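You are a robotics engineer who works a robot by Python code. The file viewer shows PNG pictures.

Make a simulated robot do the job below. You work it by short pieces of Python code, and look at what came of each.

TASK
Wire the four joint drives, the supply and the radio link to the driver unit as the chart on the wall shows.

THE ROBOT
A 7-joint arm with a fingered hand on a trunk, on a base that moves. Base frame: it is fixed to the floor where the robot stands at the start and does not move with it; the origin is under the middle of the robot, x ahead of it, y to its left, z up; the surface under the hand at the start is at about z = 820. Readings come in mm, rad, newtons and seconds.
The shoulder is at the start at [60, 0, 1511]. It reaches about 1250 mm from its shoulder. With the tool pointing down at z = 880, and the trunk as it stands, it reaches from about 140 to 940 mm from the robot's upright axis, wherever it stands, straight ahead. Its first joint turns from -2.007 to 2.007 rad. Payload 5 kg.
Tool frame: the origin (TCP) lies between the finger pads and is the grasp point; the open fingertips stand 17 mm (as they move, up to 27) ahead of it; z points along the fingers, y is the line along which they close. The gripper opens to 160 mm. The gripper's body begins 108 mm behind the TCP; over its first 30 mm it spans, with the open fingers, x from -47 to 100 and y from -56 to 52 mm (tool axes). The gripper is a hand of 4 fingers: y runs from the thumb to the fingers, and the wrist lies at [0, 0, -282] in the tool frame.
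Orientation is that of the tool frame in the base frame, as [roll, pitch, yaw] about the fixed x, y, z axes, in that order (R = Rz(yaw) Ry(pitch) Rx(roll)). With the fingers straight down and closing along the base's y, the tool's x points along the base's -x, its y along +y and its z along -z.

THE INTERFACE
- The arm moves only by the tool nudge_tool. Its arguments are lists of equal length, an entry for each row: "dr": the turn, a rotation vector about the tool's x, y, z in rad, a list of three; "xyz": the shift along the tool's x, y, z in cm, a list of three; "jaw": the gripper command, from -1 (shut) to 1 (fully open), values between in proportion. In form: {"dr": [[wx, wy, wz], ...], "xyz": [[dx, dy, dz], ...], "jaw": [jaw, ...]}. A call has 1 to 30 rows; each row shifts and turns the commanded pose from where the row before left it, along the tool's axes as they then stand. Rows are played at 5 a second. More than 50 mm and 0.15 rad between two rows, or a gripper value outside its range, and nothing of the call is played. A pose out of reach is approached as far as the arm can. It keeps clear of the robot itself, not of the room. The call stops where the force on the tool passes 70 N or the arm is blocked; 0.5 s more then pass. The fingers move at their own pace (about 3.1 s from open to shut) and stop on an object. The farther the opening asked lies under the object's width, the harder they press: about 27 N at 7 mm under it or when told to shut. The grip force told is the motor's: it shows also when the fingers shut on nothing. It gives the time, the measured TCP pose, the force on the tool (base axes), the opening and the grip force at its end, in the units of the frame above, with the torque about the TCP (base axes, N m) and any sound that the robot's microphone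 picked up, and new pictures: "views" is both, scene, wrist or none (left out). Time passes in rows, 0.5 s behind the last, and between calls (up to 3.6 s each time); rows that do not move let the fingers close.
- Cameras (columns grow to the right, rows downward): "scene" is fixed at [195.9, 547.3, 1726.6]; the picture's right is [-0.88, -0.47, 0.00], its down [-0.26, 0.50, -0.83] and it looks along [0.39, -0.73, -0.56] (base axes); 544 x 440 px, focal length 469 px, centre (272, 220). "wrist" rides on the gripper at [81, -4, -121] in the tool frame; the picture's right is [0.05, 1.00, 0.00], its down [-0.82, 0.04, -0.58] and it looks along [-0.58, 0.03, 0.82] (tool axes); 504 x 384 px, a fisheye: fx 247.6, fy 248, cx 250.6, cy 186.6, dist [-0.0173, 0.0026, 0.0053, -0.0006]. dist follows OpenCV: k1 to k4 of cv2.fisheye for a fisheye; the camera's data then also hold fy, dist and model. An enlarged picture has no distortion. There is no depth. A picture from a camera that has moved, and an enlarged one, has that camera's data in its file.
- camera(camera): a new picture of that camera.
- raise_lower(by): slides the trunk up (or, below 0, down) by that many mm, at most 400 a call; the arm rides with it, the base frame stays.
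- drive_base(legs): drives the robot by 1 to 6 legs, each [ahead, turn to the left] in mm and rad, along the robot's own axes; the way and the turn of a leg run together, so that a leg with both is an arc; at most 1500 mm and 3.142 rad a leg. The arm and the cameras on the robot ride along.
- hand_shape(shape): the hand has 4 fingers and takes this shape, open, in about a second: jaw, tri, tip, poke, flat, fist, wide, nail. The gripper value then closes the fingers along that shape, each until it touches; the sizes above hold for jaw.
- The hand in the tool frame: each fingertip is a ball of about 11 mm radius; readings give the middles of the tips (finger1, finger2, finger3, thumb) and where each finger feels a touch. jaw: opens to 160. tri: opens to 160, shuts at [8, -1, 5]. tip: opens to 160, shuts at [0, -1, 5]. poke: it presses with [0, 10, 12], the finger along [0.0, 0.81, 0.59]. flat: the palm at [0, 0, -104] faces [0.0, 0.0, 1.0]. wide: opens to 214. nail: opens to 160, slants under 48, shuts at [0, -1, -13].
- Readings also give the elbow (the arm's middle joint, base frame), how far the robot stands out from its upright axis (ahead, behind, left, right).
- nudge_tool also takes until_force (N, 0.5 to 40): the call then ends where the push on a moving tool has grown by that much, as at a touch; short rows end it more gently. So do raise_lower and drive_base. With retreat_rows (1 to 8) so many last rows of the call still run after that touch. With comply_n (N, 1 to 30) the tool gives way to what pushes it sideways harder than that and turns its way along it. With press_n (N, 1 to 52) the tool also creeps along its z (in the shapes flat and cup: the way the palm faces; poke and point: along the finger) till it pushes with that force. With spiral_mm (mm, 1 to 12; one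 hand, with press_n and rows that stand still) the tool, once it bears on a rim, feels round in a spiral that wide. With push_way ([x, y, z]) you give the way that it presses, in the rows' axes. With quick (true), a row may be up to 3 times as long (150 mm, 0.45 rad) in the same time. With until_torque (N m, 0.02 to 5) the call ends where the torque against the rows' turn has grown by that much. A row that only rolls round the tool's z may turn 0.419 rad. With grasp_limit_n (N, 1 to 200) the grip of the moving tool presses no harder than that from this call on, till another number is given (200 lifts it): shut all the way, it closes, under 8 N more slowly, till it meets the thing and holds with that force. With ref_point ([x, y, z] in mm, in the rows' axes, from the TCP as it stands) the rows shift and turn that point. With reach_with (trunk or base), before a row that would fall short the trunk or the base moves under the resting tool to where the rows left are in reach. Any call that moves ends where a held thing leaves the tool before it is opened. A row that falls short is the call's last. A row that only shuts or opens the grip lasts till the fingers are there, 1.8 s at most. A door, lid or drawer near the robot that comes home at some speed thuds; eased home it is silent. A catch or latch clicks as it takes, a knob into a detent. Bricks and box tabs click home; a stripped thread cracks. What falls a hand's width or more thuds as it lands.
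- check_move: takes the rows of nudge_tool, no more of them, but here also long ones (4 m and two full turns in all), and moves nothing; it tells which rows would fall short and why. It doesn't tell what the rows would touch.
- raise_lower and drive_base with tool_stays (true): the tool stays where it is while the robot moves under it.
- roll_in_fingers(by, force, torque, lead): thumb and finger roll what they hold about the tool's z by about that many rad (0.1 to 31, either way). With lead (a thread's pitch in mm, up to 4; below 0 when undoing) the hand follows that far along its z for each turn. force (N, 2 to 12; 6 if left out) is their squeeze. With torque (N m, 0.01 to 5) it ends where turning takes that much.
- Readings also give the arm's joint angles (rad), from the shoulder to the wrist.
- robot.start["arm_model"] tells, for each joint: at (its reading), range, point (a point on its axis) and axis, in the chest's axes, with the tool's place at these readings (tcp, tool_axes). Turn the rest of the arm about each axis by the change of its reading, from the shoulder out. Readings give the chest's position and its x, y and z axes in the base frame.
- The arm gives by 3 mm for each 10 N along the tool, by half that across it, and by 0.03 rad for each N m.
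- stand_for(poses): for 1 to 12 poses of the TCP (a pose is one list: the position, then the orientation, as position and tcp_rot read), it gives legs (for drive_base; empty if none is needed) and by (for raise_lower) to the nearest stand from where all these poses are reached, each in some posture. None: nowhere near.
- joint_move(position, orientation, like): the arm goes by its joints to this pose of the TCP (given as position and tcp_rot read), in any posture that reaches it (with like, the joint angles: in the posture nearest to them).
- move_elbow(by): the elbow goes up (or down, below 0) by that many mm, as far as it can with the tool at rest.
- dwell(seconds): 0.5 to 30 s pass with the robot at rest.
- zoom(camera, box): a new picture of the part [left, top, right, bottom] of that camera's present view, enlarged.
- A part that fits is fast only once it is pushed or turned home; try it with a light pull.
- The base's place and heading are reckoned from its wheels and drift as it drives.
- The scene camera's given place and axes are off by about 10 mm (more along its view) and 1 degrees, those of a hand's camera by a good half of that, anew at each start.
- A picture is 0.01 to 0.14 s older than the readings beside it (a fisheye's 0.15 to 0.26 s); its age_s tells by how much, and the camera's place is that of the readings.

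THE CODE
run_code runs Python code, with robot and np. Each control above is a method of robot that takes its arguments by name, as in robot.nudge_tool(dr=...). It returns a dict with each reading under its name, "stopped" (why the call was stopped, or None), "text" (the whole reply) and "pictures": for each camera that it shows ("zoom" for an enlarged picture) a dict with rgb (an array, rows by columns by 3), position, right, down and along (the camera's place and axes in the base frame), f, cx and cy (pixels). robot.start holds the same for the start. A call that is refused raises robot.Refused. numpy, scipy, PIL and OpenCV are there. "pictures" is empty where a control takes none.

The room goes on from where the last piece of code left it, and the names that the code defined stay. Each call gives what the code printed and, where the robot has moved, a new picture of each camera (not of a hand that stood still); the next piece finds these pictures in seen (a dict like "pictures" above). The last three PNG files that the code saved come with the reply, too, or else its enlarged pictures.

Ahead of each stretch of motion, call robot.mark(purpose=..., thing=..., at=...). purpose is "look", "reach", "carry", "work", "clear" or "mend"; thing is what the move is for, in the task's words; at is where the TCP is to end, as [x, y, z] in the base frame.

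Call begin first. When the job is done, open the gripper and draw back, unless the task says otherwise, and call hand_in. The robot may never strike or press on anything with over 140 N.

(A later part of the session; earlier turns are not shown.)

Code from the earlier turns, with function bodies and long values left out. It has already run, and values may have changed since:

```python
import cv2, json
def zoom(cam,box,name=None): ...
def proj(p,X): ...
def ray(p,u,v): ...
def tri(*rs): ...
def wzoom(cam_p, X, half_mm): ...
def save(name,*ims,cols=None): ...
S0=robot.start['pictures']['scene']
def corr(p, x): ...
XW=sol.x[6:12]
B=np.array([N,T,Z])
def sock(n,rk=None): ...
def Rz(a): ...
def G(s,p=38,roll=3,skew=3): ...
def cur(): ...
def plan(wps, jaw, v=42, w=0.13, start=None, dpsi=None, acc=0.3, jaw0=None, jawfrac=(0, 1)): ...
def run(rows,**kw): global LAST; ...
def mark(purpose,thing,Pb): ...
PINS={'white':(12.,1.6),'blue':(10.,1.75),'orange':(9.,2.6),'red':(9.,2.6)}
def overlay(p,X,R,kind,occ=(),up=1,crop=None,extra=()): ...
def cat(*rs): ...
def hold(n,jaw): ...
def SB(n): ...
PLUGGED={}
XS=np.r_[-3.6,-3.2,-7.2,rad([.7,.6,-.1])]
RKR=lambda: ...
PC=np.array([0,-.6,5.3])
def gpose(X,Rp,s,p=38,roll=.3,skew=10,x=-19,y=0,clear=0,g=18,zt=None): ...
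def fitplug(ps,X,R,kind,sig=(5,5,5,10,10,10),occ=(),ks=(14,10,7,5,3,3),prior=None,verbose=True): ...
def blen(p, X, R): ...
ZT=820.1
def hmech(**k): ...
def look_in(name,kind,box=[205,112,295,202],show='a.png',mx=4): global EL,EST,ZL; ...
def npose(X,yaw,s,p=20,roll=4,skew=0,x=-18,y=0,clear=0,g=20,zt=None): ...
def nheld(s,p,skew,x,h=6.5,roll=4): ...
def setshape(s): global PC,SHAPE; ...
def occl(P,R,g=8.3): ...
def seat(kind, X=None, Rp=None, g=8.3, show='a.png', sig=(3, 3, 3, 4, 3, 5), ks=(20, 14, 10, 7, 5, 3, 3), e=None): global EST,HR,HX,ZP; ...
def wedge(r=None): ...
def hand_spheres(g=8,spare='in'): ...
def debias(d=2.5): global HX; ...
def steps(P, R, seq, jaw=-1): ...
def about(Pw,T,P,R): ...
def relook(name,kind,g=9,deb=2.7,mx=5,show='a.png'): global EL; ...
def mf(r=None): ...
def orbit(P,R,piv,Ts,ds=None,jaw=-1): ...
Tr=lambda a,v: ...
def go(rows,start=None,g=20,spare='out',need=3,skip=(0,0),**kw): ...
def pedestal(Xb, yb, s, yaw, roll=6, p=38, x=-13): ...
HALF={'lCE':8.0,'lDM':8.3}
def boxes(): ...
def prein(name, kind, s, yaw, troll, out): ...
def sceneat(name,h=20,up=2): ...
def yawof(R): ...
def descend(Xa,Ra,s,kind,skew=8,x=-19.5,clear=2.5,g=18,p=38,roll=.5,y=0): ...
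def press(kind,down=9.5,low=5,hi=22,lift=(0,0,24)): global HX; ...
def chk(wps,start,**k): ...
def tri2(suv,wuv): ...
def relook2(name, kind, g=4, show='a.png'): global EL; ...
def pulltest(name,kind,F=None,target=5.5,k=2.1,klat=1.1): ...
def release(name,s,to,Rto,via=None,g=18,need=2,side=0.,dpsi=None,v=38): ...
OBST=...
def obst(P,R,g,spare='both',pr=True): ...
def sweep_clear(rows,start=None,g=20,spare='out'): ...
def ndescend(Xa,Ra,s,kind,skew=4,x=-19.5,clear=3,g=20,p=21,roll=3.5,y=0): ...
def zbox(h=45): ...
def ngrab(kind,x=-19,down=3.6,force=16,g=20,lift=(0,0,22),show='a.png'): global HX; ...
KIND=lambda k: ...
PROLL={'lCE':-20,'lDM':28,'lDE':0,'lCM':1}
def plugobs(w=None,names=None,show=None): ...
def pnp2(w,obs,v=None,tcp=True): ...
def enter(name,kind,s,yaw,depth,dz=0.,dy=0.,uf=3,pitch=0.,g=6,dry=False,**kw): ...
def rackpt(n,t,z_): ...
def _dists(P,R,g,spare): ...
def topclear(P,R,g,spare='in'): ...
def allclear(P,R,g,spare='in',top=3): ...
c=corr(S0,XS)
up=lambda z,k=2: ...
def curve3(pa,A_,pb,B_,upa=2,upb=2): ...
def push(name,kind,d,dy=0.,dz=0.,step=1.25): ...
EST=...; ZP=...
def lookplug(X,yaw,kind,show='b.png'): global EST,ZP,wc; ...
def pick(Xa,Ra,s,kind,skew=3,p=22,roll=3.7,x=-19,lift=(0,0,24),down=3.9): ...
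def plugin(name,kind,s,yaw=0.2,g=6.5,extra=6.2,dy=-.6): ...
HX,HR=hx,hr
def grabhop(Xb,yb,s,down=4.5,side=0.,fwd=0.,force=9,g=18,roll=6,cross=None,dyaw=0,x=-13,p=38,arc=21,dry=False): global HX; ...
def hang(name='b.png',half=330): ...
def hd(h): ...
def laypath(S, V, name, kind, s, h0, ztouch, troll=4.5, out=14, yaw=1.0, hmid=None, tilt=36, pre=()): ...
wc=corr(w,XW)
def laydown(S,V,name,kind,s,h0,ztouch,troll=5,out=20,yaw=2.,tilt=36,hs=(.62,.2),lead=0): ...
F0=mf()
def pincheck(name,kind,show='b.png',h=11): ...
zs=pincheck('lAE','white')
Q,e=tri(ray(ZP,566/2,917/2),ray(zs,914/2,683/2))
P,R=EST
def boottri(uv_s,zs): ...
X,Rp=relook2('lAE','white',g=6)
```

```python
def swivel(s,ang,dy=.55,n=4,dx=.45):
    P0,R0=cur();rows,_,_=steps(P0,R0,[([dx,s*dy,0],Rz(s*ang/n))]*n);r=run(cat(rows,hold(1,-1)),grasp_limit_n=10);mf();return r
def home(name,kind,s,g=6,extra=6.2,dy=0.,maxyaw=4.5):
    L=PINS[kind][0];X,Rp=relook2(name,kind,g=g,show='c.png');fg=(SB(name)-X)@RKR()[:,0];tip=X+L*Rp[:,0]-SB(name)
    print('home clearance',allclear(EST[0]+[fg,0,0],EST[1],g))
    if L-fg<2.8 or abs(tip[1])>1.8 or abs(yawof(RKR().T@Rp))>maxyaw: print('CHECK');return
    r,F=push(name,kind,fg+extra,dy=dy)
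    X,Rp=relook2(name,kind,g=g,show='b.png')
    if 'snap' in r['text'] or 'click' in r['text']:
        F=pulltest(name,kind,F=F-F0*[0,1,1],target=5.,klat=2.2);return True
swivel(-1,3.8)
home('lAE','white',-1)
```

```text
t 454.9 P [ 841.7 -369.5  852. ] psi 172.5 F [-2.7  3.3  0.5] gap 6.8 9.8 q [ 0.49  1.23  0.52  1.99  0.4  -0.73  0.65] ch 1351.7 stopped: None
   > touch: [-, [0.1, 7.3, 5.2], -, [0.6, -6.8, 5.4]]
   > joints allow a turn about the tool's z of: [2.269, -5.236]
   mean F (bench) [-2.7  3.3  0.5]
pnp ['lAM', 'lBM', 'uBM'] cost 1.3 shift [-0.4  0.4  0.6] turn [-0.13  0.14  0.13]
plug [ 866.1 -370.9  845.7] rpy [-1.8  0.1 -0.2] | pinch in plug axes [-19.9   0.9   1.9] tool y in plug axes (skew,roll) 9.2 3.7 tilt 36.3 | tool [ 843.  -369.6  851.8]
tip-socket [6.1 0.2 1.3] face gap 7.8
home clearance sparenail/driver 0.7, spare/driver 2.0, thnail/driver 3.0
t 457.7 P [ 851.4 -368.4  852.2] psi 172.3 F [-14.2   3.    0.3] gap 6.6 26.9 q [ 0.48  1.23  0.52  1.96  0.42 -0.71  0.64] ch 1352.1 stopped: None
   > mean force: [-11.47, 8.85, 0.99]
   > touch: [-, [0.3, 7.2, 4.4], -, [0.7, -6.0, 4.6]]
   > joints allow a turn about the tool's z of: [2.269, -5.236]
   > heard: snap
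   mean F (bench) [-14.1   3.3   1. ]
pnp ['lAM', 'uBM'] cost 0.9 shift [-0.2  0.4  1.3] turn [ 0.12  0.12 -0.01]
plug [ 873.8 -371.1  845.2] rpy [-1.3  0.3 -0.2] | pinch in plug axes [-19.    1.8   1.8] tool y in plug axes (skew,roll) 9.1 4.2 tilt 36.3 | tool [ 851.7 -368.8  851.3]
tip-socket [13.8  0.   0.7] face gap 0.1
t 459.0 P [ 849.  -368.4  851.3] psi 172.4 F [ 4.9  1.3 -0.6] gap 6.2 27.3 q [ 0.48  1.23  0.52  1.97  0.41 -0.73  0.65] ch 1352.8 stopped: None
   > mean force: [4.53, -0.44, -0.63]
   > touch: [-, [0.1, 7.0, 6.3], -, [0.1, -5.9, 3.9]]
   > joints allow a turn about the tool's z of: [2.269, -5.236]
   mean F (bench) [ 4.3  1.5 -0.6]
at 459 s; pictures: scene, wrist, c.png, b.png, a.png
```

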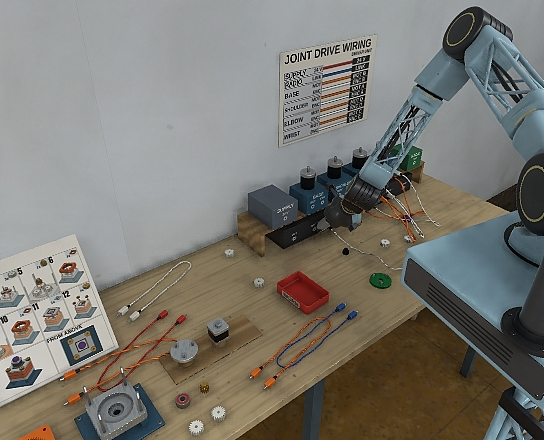

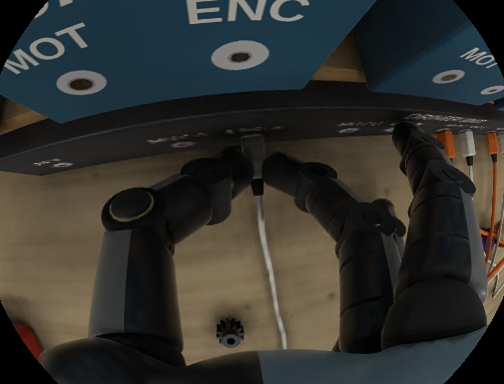

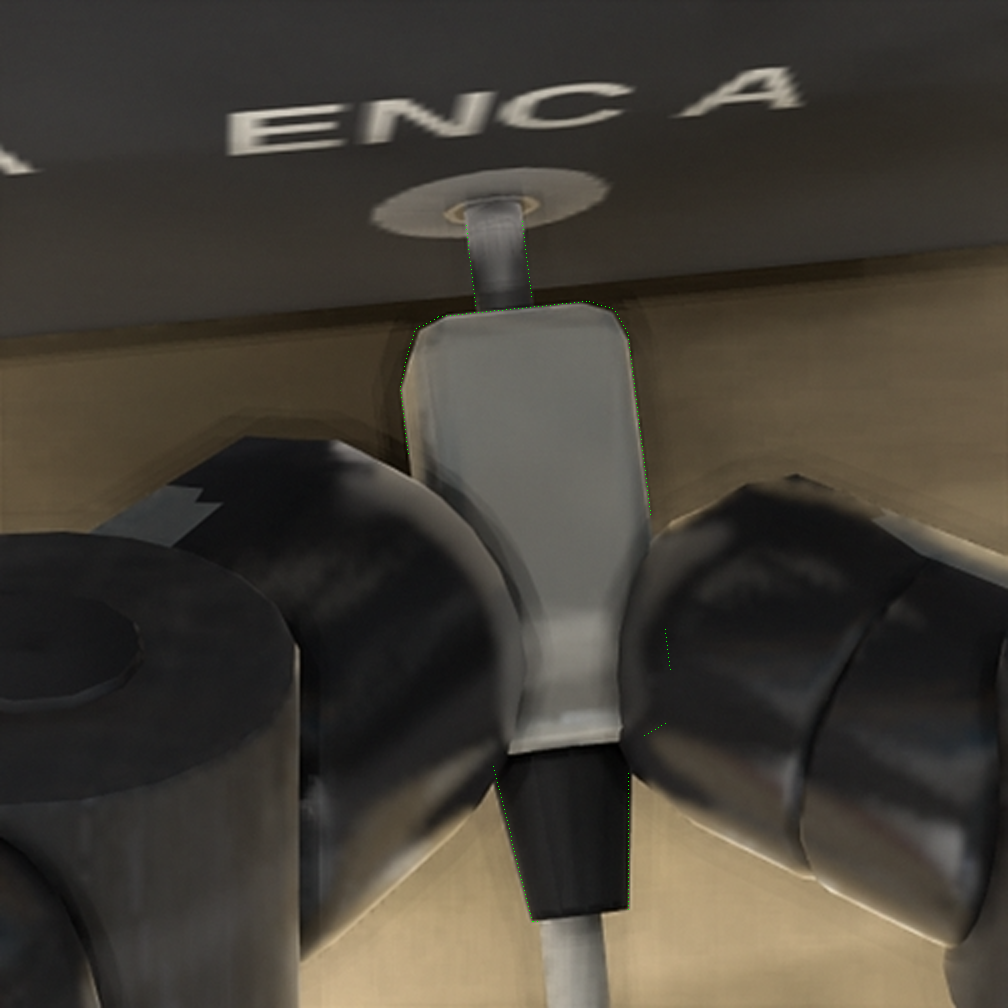

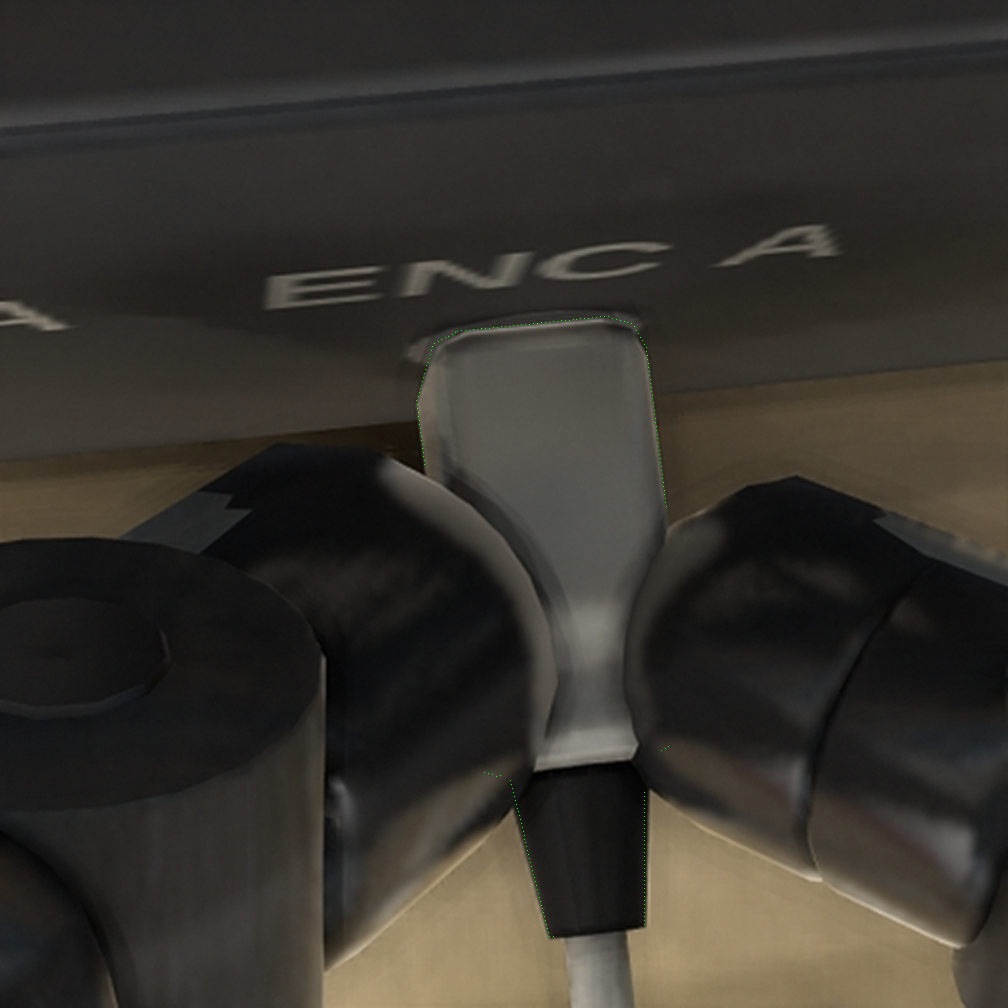

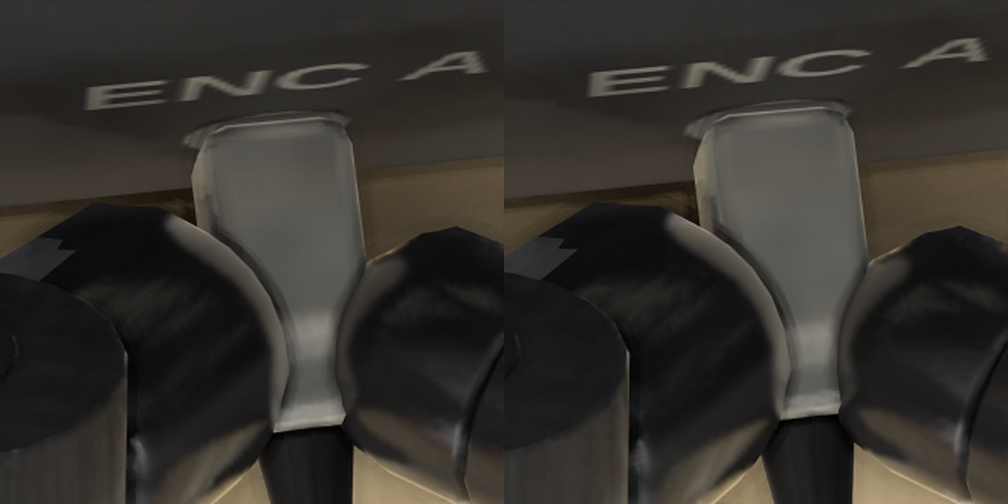

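```python
PLUGGED['lAE']='W1';HALF['lAE']=6.8;PROLL['lAE']=-1
def sfit(X,yaw,kind,h=9):
    uv=proj(c,B.T@(np.r_[X[:2],826.6]-13*hd(yaw)));z=corr(zoom('scene',[int(uv[0]-h*1.24),int(uv[1]-h),int(uv[0]+h*1.24)+1,int(uv[1]+h)+1]),XS)
    X,Rp=fitplug([z],np.r_[X[:2],826.6],Rz(yaw),kind,sig=(5,5,.2,2,.5,6),ks=(28,20,14,10,7,5,3,3));return X,Rp,overlay(z,X,Rp,kind)
XA,RA,i1=sfit([880,322],110,'white',14);XT,RT,i2=sfit([917,337],110,'white',14)
XR1,RR1,i3=sfit([803,205],-70,'red',14);XR2,RR2,i4=sfit([846,233],-70,'red',14)
save('a.png',i1,i2,i3,i4,cols=2)
for nm,X_,R_ in(('R1',XR1,RR1),('R2',XR2,RR2)):
    for k in(6,13,20): q=X_-k*R_[:,0];OBST['%s_%d'%(nm,k)]=(q[0],q[1],7,13)
for p,ro,sk in((38,.5,8),(33,2.5,8),(30,2.5,8),(33,2.5,3)):
    P,R=gpose(XA,RA,1,p=p,roll=ro,skew=sk,x=-19.5,clear=0,g=18,zt=ZT);print(p,ro,sk,P,allclear(P,R,18,'out',5));obst(P,R,18,'out')
for cr in(8,0,-15):
    Rt=Rz(yawof(RT)+cr)@G(1,36,6,0);Pp=np.r_[XT[:2],ZT+20]-13*RT[:,0]-Rt@PC;print('pedestal',cr,allclear(Pp,Rt,7,'in',5));obst(Pp,Rt,7,'in')
```

```text
plug [879.6 322.  826.6] rpy [ -1.6  -0.1 112. ] rms 0.16 sd [0.21 0.08 0.2  1.3  0.4  0.34]
plug [916.4 337.2 826.6] rpy [ -1.6  -0.1 112. ] rms 0.16 sd [0.22 0.08 0.2  1.36 0.39 0.35]
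plug [801.2 207.1 826.4] rpy [  3.3   0.8 -69.5] rms 0.30 sd [0.2  0.12 0.2  1.28 0.4  0.34]
plug [845.5 235.3 826.6] rpy [  1.3  -0.2 -74.1] rms 0.26 sd [0.21 0.1  0.2  1.52 0.37 0.36]
38 0.5 8 [888.  300.8 840.8] thnail/table 0.8, f2nail/table 2.1, th/table 4.4, spare/table 5.0, f2/table 6.5
   things: spare/R1_6 -8.1, spare/R1_13 -7.2, spare/R1_20 -0.9
33 2.5 8 [888.  301.2 842. ] thnail/table 0.7, f2nail/table 3.4, th/table 4.6, f2/table 8.0, wrist/wall 10.4
   things: spare/R1_6 0.3, spare/R1_13 0.5, spare/R1_20 3.6
30 2.5 8 [887.9 301.4 842.2] thnail/table 0.8, f2nail/table 3.5, th/table 4.8, f2/table 8.1, wrist/wall 16.5
   things: spare/R1_6 2.3, spare/R1_13 2.4, spare/R1_20 5.1
33 2.5 3 [887.7 301.1 842. ] thnail/table 0.7, f2nail/table 3.4, th/table 4.6, f2/table 8.0, wrist/wall 22.0
   things: spare/R1_13 0.3, spare/R1_20 0.5, spare/R1_6 1.2
pedestal 8 wrist/wall -42.0, palm/wall -0.7, sparenail/table 1.1, thnail/table 2.6, spare/table 3.7
   things: spare/R2_20 -6.7, spare/R2_13 -5.9, spare/R2_6 -1.5
pedestal 0 wrist/wall -22.4, sparenail/table 1.1, thnail/table 2.6, spare/table 3.7, th/table 6.5
   things: spare/R2_20 -5.7, spare/R2_13 -0.5, spare/R2_6 5.2
pedestal -15 sparenail/table 1.1, thnail/table 2.6, spare/table 3.7, th/table 6.5, f2nail/table 6.7
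   things: spare/R2_20 13.0, spare/R2_13 18.5, spare/R2_6 23.7
at 459 s; pictures: a.png
```

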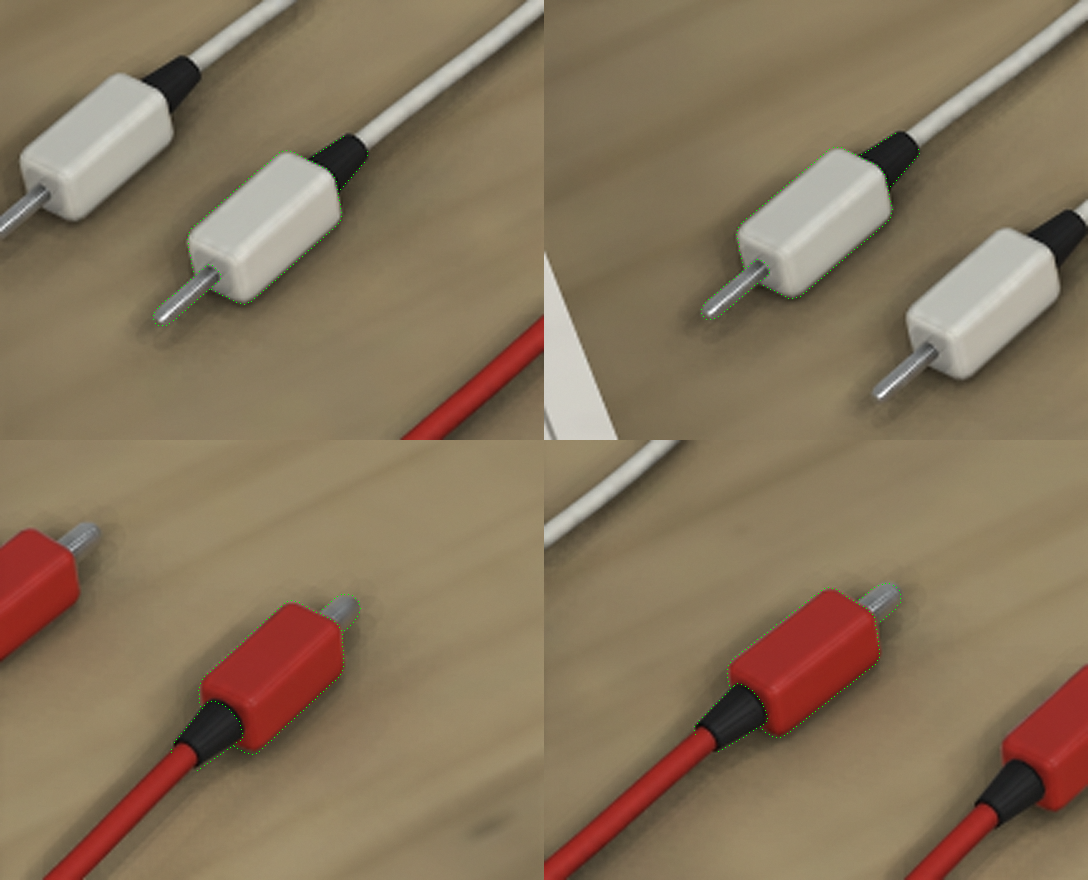

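```python
def wallclear(P,R): 
    C,rr,nm=hand_spheres(10,'in');W=C@R.T+P;return (1033-W[:,0]-rr).min()
for cr,p,ro in((-20,34,5.5),(-24,34,5.5)):
    Rt=Rz(yawof(RT)+cr)@G(1,p,ro,0);Pp=np.r_[XT[:2],ZT+20]-13*RT[:,0]-Rt@PC;print('pedestal',cr,allclear(Pp,Rt,7,'in',3),'wall %.0f'%wallclear(Pp,Rt));obst(Pp,Rt,7,'in')
THING='white plug for ENC B'
P,R=gpose(XA,RA,1,p=30,roll=2.5,skew=4,x=-19.5,clear=46,g=20,zt=ZT);print('pick wall %.0f'%wallclear(P,R))
r=release('lAE',-1,P,R,via=[(np.array([775,-350,935.]),Rz(-12)@G(-1,30,5,0)),(np.array([780,-100,985.]),Rz(140)@G(1,5,0,0)),(np.array([860,230,965.]),R)],dpsi='short',v=44)
if r:
    Xa,Ra=lookplug(XA,112,'white')
    zt_=corr(wzoom(wc,B.T@(XT-13*RT[:,0]),35),XW);save('a.png',zt_)
    save('c.png',up(sceneat('lAE')))
```

```text
pedestal -20 sparenail/table 1.0, thnail/table 2.7, spare/table 3.8 wall 32
   things: spare/R2_20 20.2, sparenail/easel 22.1, spare/R2_13 25.3
pedestal -24 sparenail/table 1.0, thnail/table 2.7, spare/table 3.8 wall 36
   things: sparenail/easel 15.2, spare/R2_20 25.2, spare/R2_13 30.2
pick wall 22
path clearance [1, 1, 5, 18, 49, 77, 77, 77, 71, 66, 67, 81, 107, 104, 109, 116, 99, 83, 68, 54, 42, 32, 26, 23] things min 48 at row 23
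t 464.7 P [889.1 299.6 891.5] psi 115.3 F [-0.   0.8 -0.2] gap 19.3 0.0 q [-0.29  1.63  1.06  0.82  2.48 -1.06  0.15] ch 1352.8 stopped: None
   > joints allow a turn about the tool's z of: [2.967, -3.316]
plug [878.6 322.3 827.2] rpy [ -0.3  -0.2 112.2] z by length 833.0 tool z cam/read 891.5 891.5
at 465 s; pictures: scene, wrist, b.png, a.png, c.png
```

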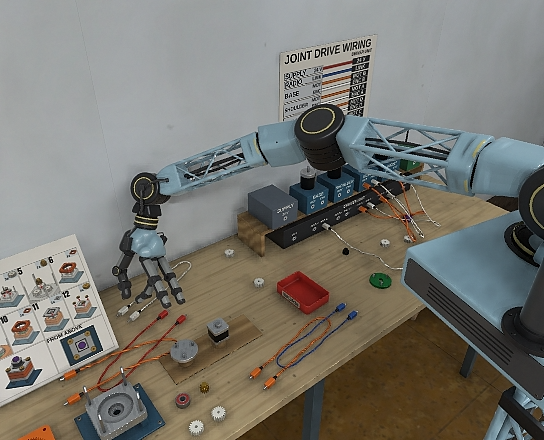

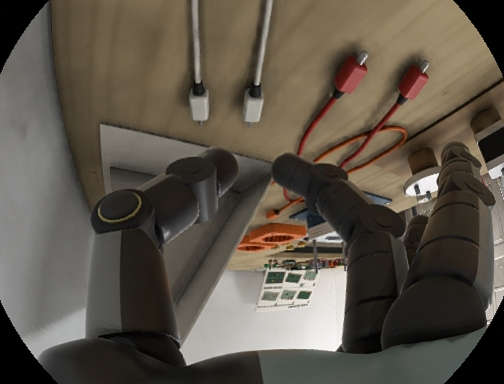

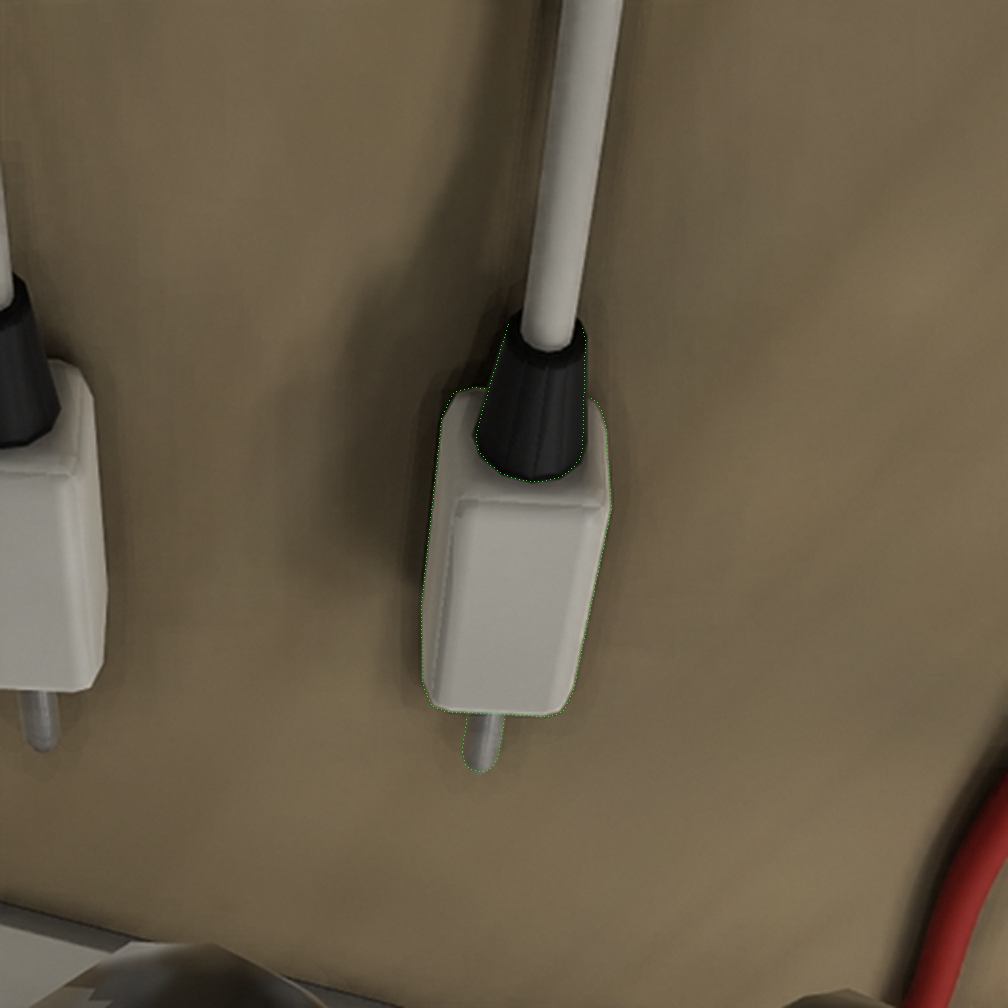

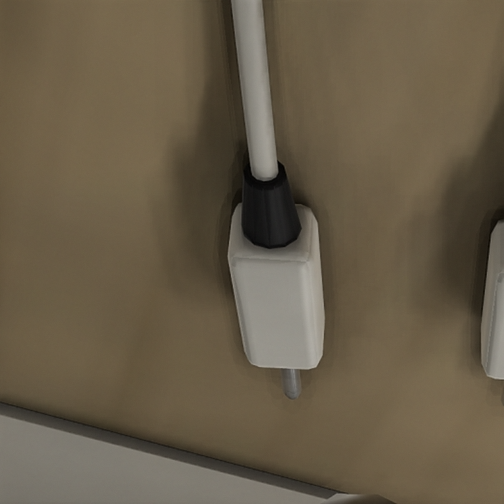

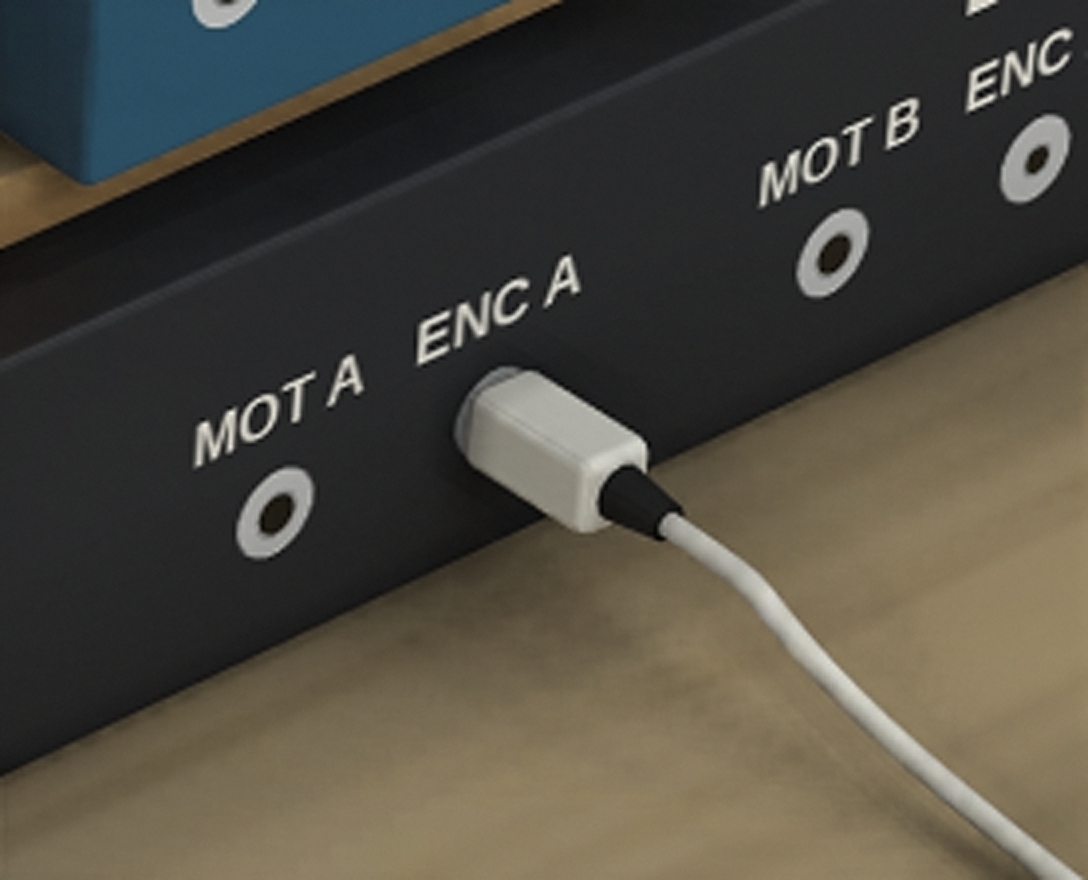

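```python
XT2,RT2=fitplug([zt_],XT,RT,'white',sig=(5,5,.7,3,1,6),ks=(28,20,14,10,7,5,3,3));dT=(XT2-Xa)*[1,1,0];Xa[2]=826.6
X,Rp=descend(Xa,Ra,1,'white',skew=4,p=30,roll=2.5)
XT2=X+dT
grabhop(XT2,yawof(RT2),1,cross=-20,roll=5.5,p=34,dry=True)
```

```text
plug [915.6 337.6 827.1] rpy [  0.1  -0.2 112.3] rms 0.17 sd [0.12 0.48 0.44 0.67 0.35 0.15]
path clearance [23, 25, 19, 9, 3] things min 5 at row 4
t 466.1 P [885.2 302.3 843.6] psi 115.4 F [-0.4 -0.2 -0.1] gap 18.6 0.0 q [-0.32  1.69  1.06  0.76  2.46 -1.04  0.12] ch 1352.9 stopped: None
   > joints allow a turn about the tool's z of: [2.967, -3.142]
plug [876.5 323.1 826.8] rpy [  0.    0.1 112.3] | pinch in plug axes [-19.3   0.3  13. ] tool y in plug axes (skew,roll) 3.8 2.3 tilt 29.9 | tool [884.4 302.6 844.5]
path clearance [1, -1, -1, -1, 2, 8, 15, 20, 20, 17, 13, 13] things min -0 at row 1
pinch x -19.32214375243328 | at pedestal sparenail/table 9.5, thnail/table 11.2, spare/table 12.3
at 466 s; pictures: scene, wrist, a.png
```

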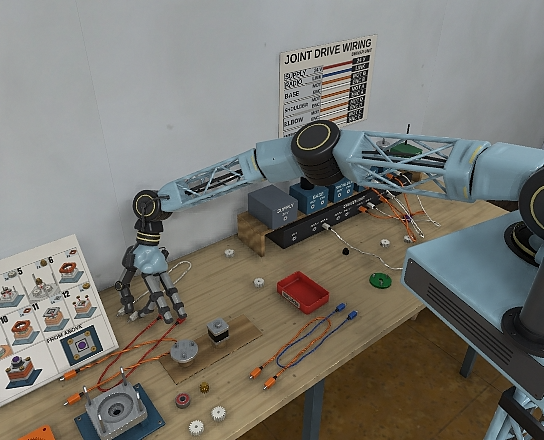

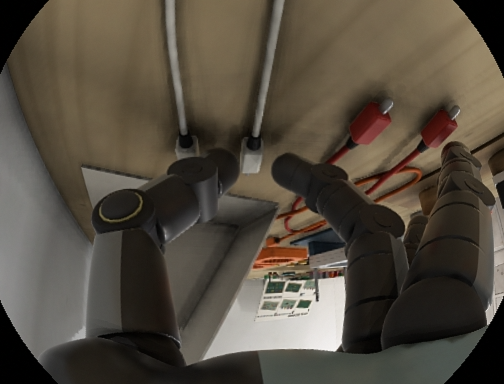

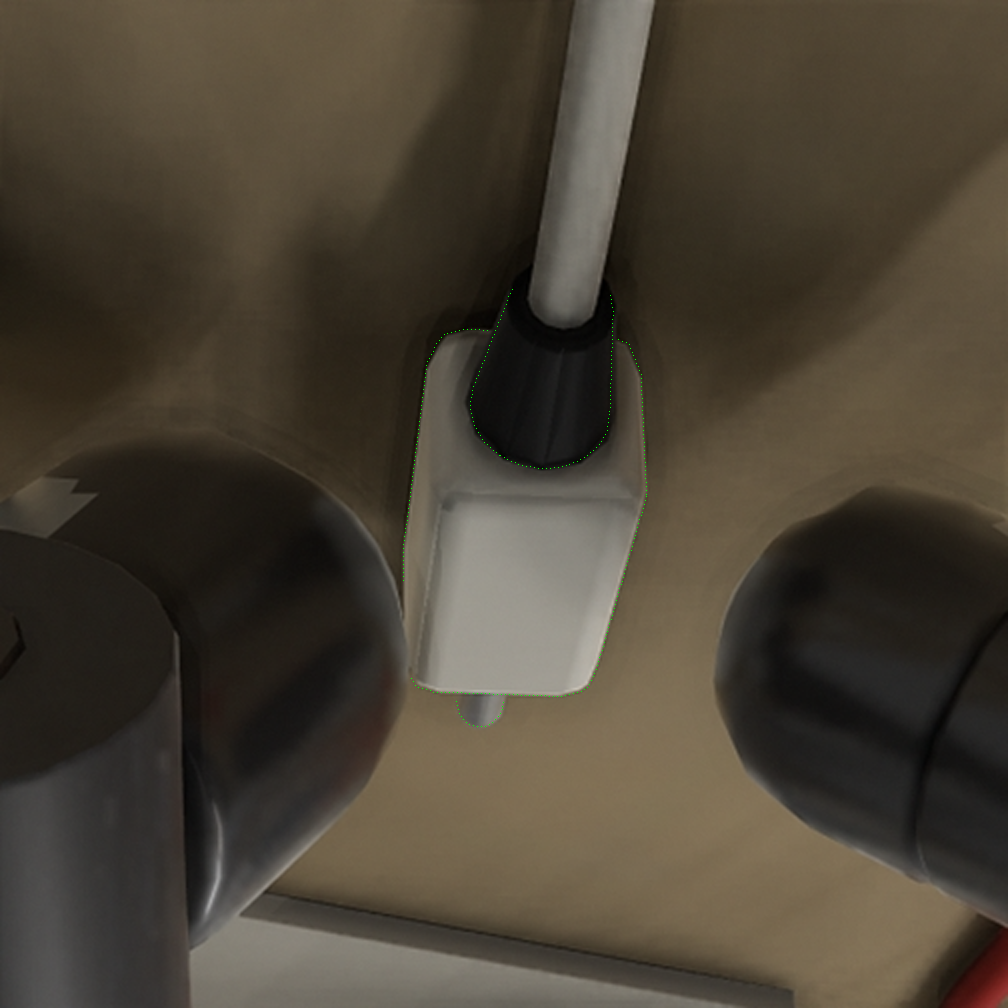

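```python
r=grabhop(XT2,yawof(RT2),1,cross=-20,roll=5.5,p=34,down=5.2,side=-.5)
X,Rp=seat('white',g=8,sig=(3,3,2,6,4,6),ks=(24,14,10,7,5,3,3))
print('pinch',EST[0]+EST[1]@PC,'twin centre',XT2-13*RT2[:,0])
```

```text
path clearance [2, 0, -2, -2, -2, 2, 9, 17, 20, 17, 13, 13] things min -1 at row 2
pinch x -19.320360966945557 | at pedestal sparenail/table 9.5, thnail/table 11.2, spare/table 12.3
t 469.7 P [919.  322.7 854.1] psi 90.5 F [-0.7  0.5  1.3] gap 9.2 3.9 q [-0.27  1.69  1.08  0.84  2.45 -0.83  0.51] ch 1349.8 stopped: None
   > touch: [-, [1.5, 6.7, 9.2], -, [2.1, -6.3, 7.8]]
   > joints allow a turn about the tool's z of: [2.618, -3.665]
   wedge: f2 x 15 z 21 deg (r 9.2) | th x 11 z 17 deg (r 10.6)
plug [918.4 345.  840.2] rpy [ 1.5 -1.9 88.4] | pinch in plug axes [-18.8  -2.3   9.7] tool y in plug axes (skew,roll) 3.8 4.4 tilt 31.7 | tool [920.4 322.9 853.7]
pinch [920.5 325.9 849.2] twin centre [918.4 326.4 826.8]
at 470 s; pictures: scene, wrist, a.png
```

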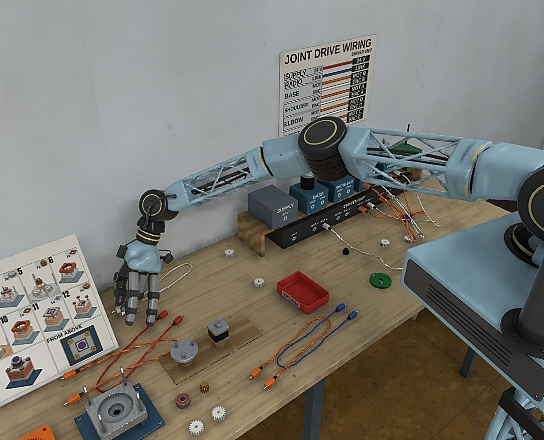

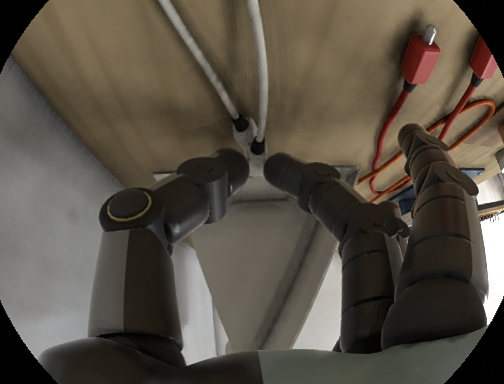

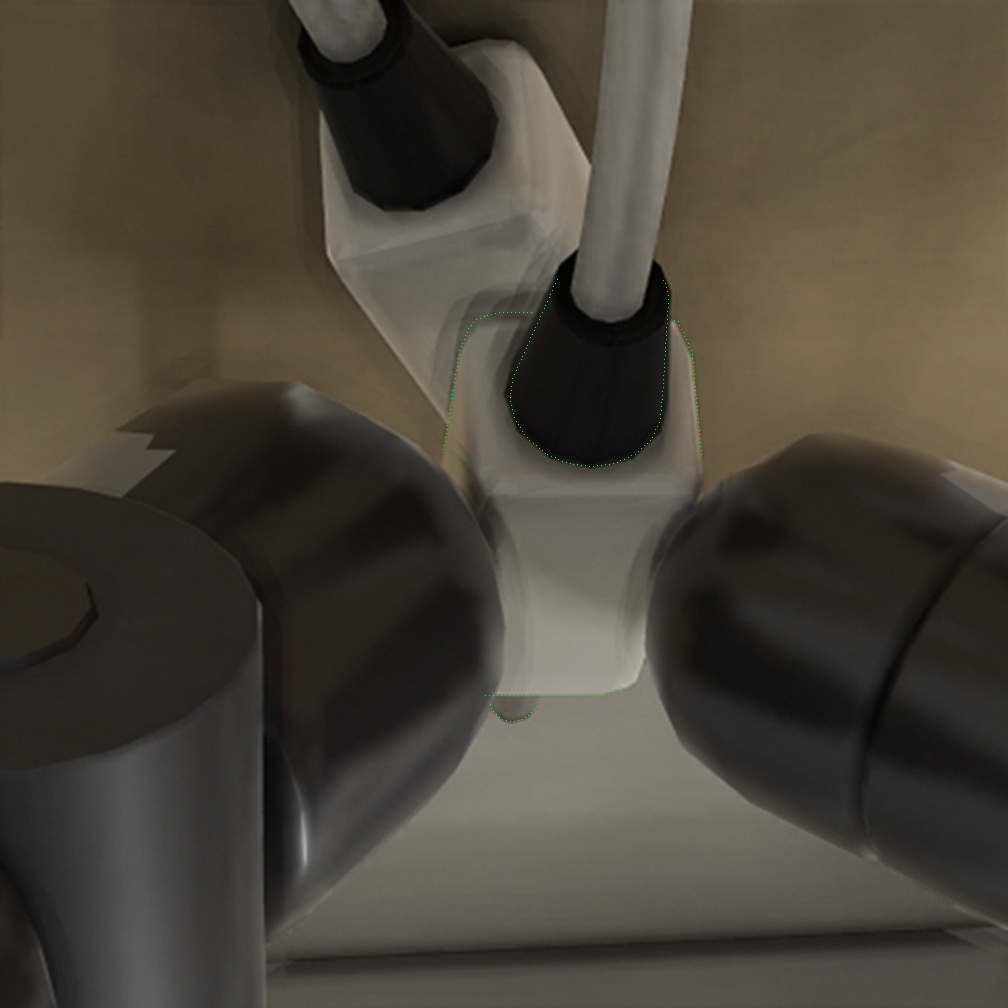

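```python
X,Rp=press('white',down=9.8,lift=(-6,-5,24))
for k in [k for k in OBST if k[:2] in('R1','R2')]: OBST.pop(k)
```

```text
t 471.1 P [919.  322.9 844.9] psi 90.6 F [-0.   0.5  2.6] gap 6.8 5.4 q [-0.27  1.7   1.09  0.82  2.45 -0.82  0.5 ] ch 1349.8 stopped: None
   > touch: [-, [-0.6, 5.5, 5.4], -, [1.7, -6.9, 6.6]]
   > joints allow a turn about the tool's z of: [2.618, -3.665]
   wedge: f2 x -18 z 4 deg (r 6.2) | th x 16 z 23 deg (r 8.3)
t 472.8 P [913.3 317.2 869.1] psi 90.6 F [0.1 0.3 0.4] gap 6.2 9.9 q [-0.24  1.66  1.08  0.91  2.44 -0.81  0.55] ch 1349.8 stopped: None
   > touch: [-, [-0.4, 7.2, 5.1], -, [0.3, -6.3, 3.9]]
   > joints allow a turn about the tool's z of: [2.618, -3.665]
   wedge: f2 x -19 z 3 deg (r 4.2) | th x 6 z 10 deg (r 6.6)
[[29.9, 95.1, 5.2], [1.0, 11.2, 4.9], [-29.9, 94.6, 4.0], [-0.4, -12.8, 2.8]]
plug [912.4 339.1 863.6] rpy [-0.4  0.1 89.6] | pinch in plug axes [-18.4  -1.5   0.2] tool y in plug axes (skew,roll) 2.8 6.0 tilt 33.9 | tool [913.7 317.7 868.3]
at 473 s; pictures: scene, wrist, a.png
```

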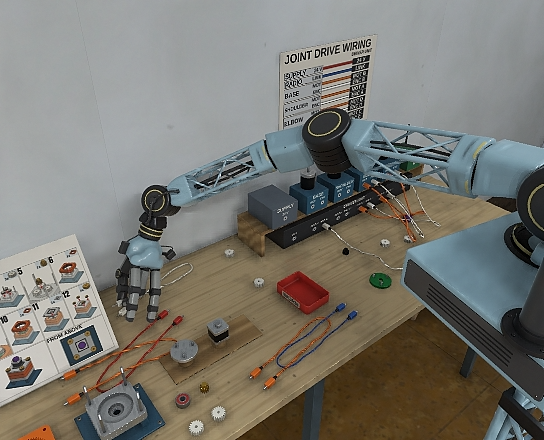

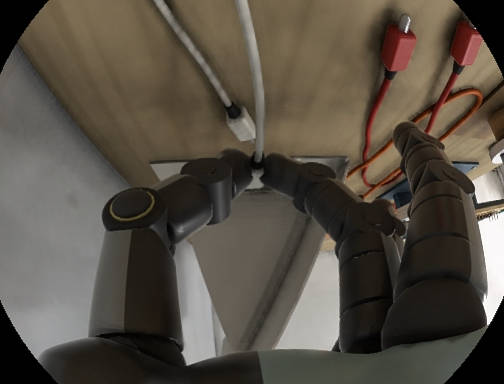

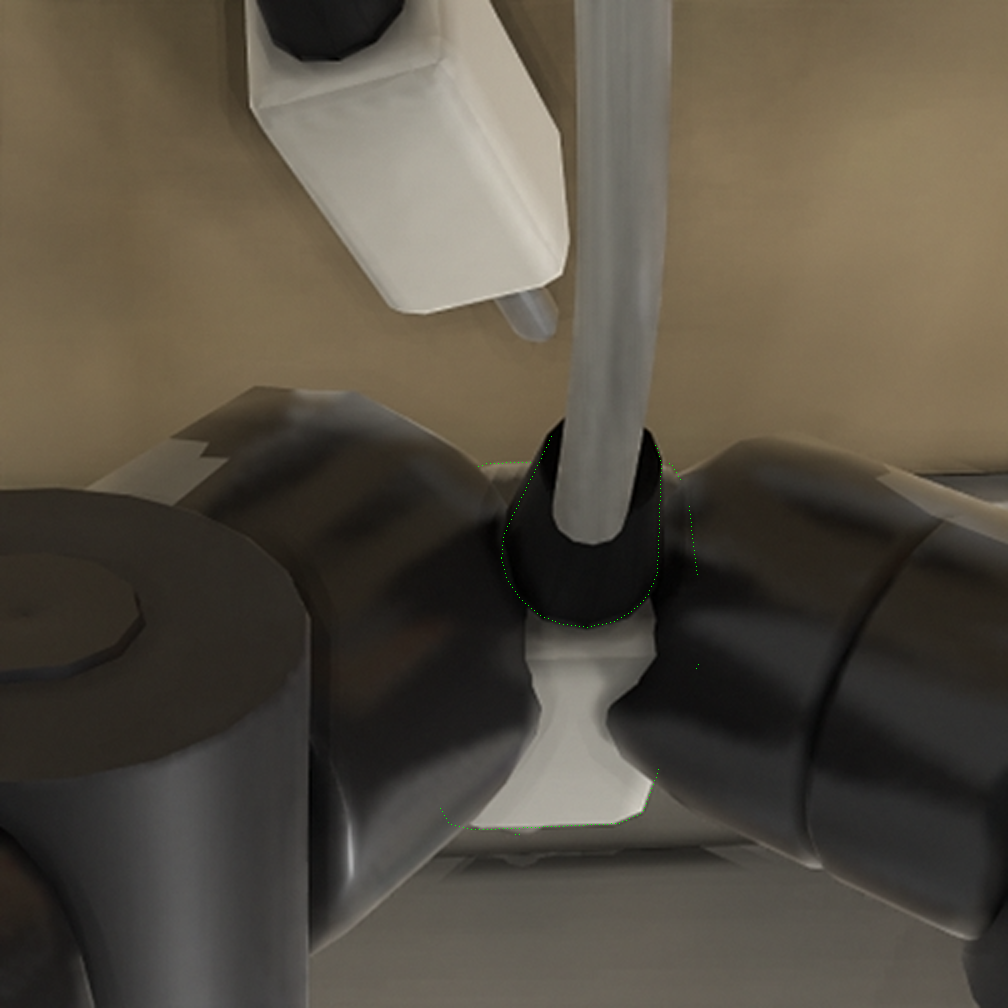

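```python
P0,R0=cur()
R1=Rz(86)@G(1,34,4,0)
rows=plan([(np.array([895,290,960.]),None),(np.array([885,280,1150.]),R1),(np.array([885,290,1290.]),None),(np.array([882,292,1400.]),R1)],-1,v=30,acc=.16)
mark('carry',THING+' (lift the cable clear of the small parts)',[882,292,1400.])
r=go(rows,g=7,spare='in',grasp_limit_n=27);wedge()
zh=hang()
X,Rp=seat('white',g=6,sig=(3,3,2,6,6,6),ks=(24,14,10,7,5,3,3))
```

```text
path clearance [30, 38, 50, 57, 62, 66, 69, 72, 74, 76, 77, 78, 78, 78, 78, 78, 78, 78, 79, 80, 80, 81, 81, 81] things min 29 at row 0
t 478.0 P [ 884.7  290.7 1399.9] psi 84.8 F [ 0.2 -0.1 -0.4] gap 5.9 12.5 q [-0.06  1.05  1.36  1.14  2.51 -1.14  0.98] ch 1351.5 stopped: None
   > touch: [-, [-0.3, 7.4, 5.3], -, [-0.2, -5.7, 4.4]]
   > joints allow a turn about the tool's z of: [2.094, -4.189]
   wedge: f2 x -19 z 6 deg (r 4.0) | th x 2 z 13 deg (r 7.3)
plug [ 885.7  311.6 1396.5] rpy [-5.8 -1.6 83.6] | pinch in plug axes [-17.3  -1.2  -0.5] tool y in plug axes (skew,roll) 2.5 10.3 tilt 32.6 | tool [ 884.5  291.3 1400.1]
at 480 s; pictures: scene, wrist, b.png, a.png
```

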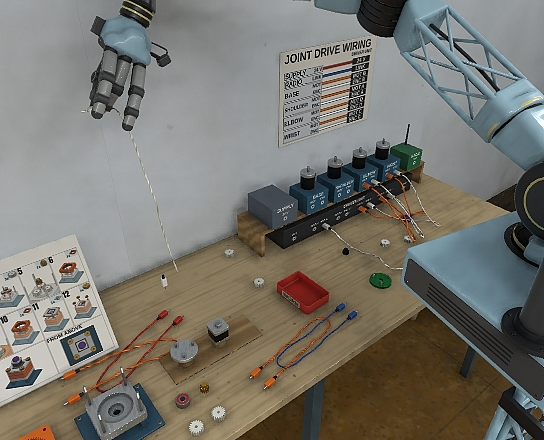

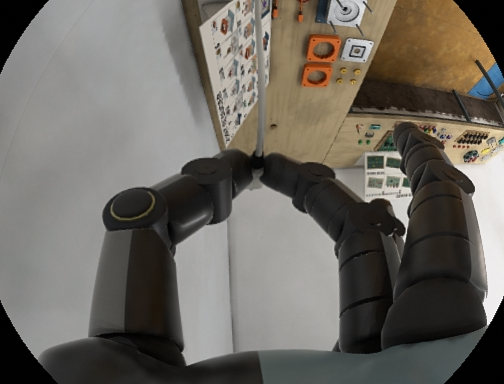

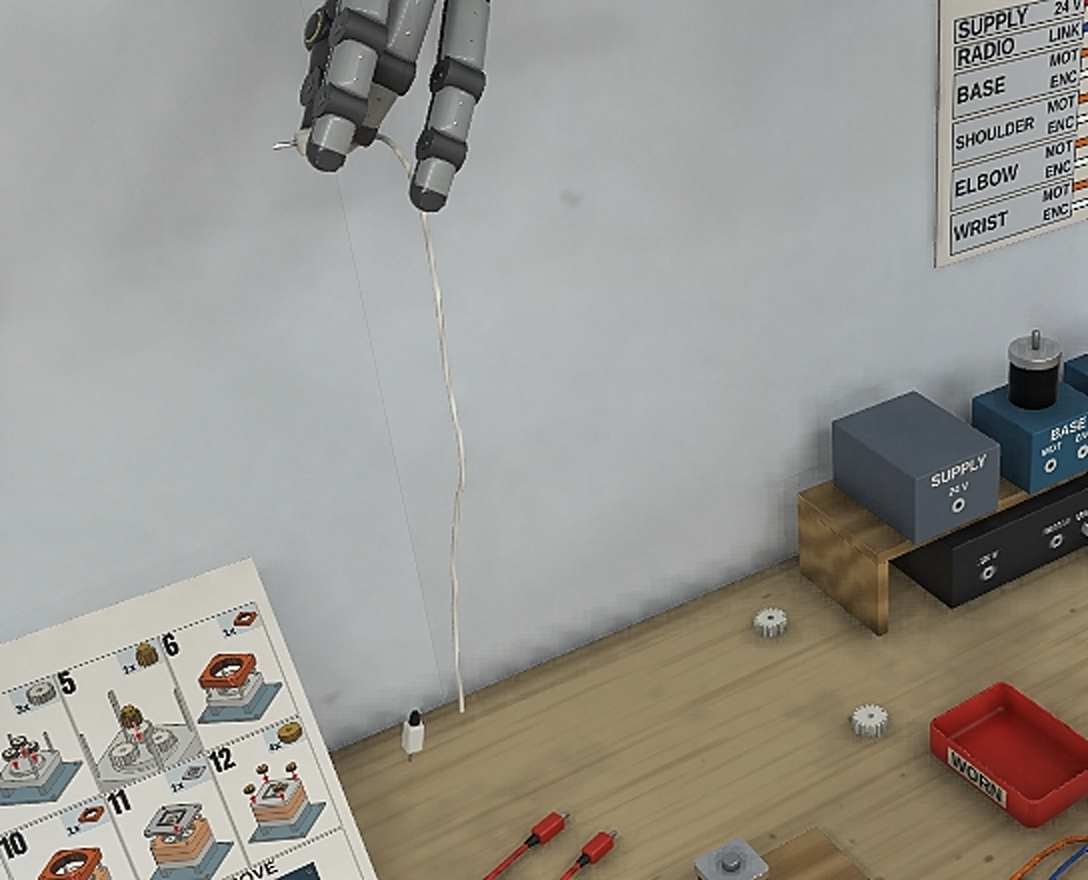

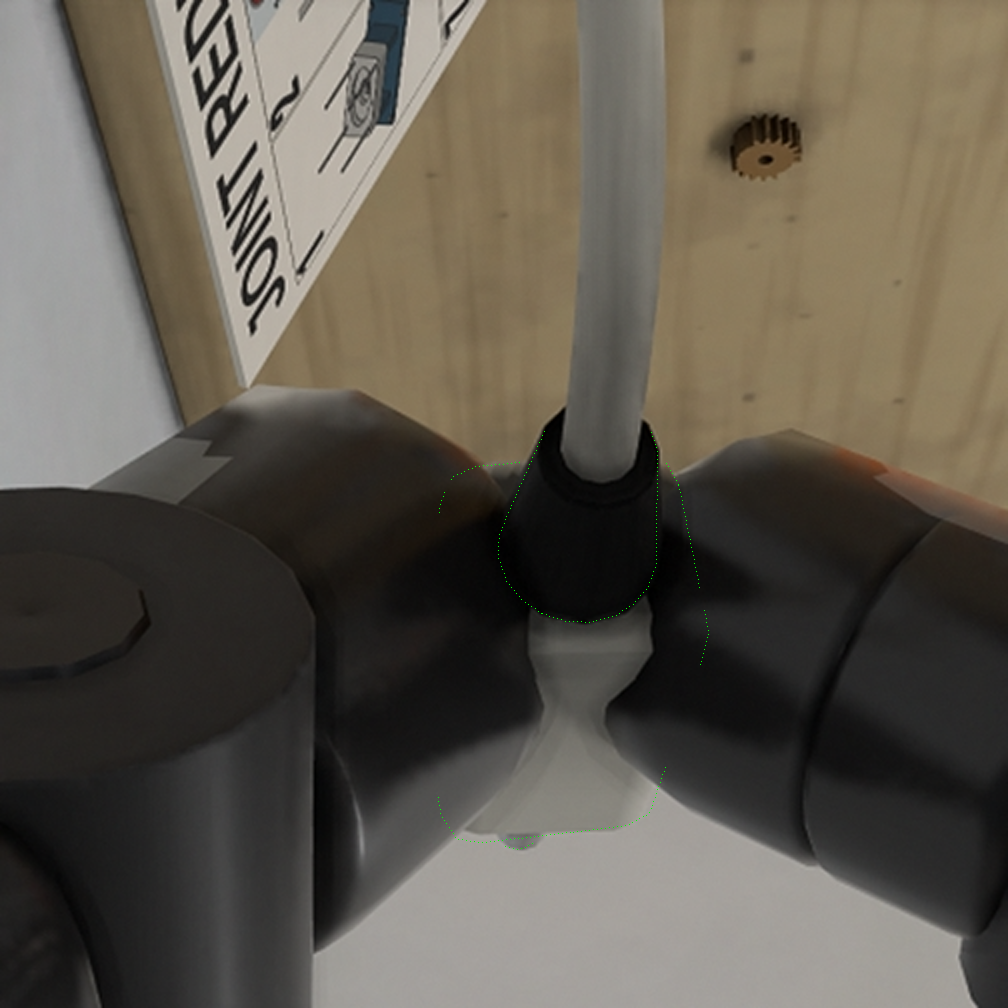

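```python
def swing(n=10,w=60,h=45,zt=890,name='b.png'):
    P,R=cur();H=P+R@PC-55*(R@HR)[:,0];uv=proj(c,B.T@np.r_[H[:2],zt+40]);S=[]
    for i in range(n): S.append(corr(zoom('scene',[int(uv[0]-w),int(uv[1]-h),int(uv[0]+w),int(uv[1]+h)]),XS))
    save(name,*[cv2.resize(s['rgb'],None,fx=.7,fy=.7) for s in S],cols=5);print('hang line',H,proj(S[0],B.T@np.r_[H[:2],zt])*.7);return S
SW=swing()
```

```text
hang line [ 879.   239.  1393.8] [199.1 192.4]
at 489 s; pictures: b.png
```

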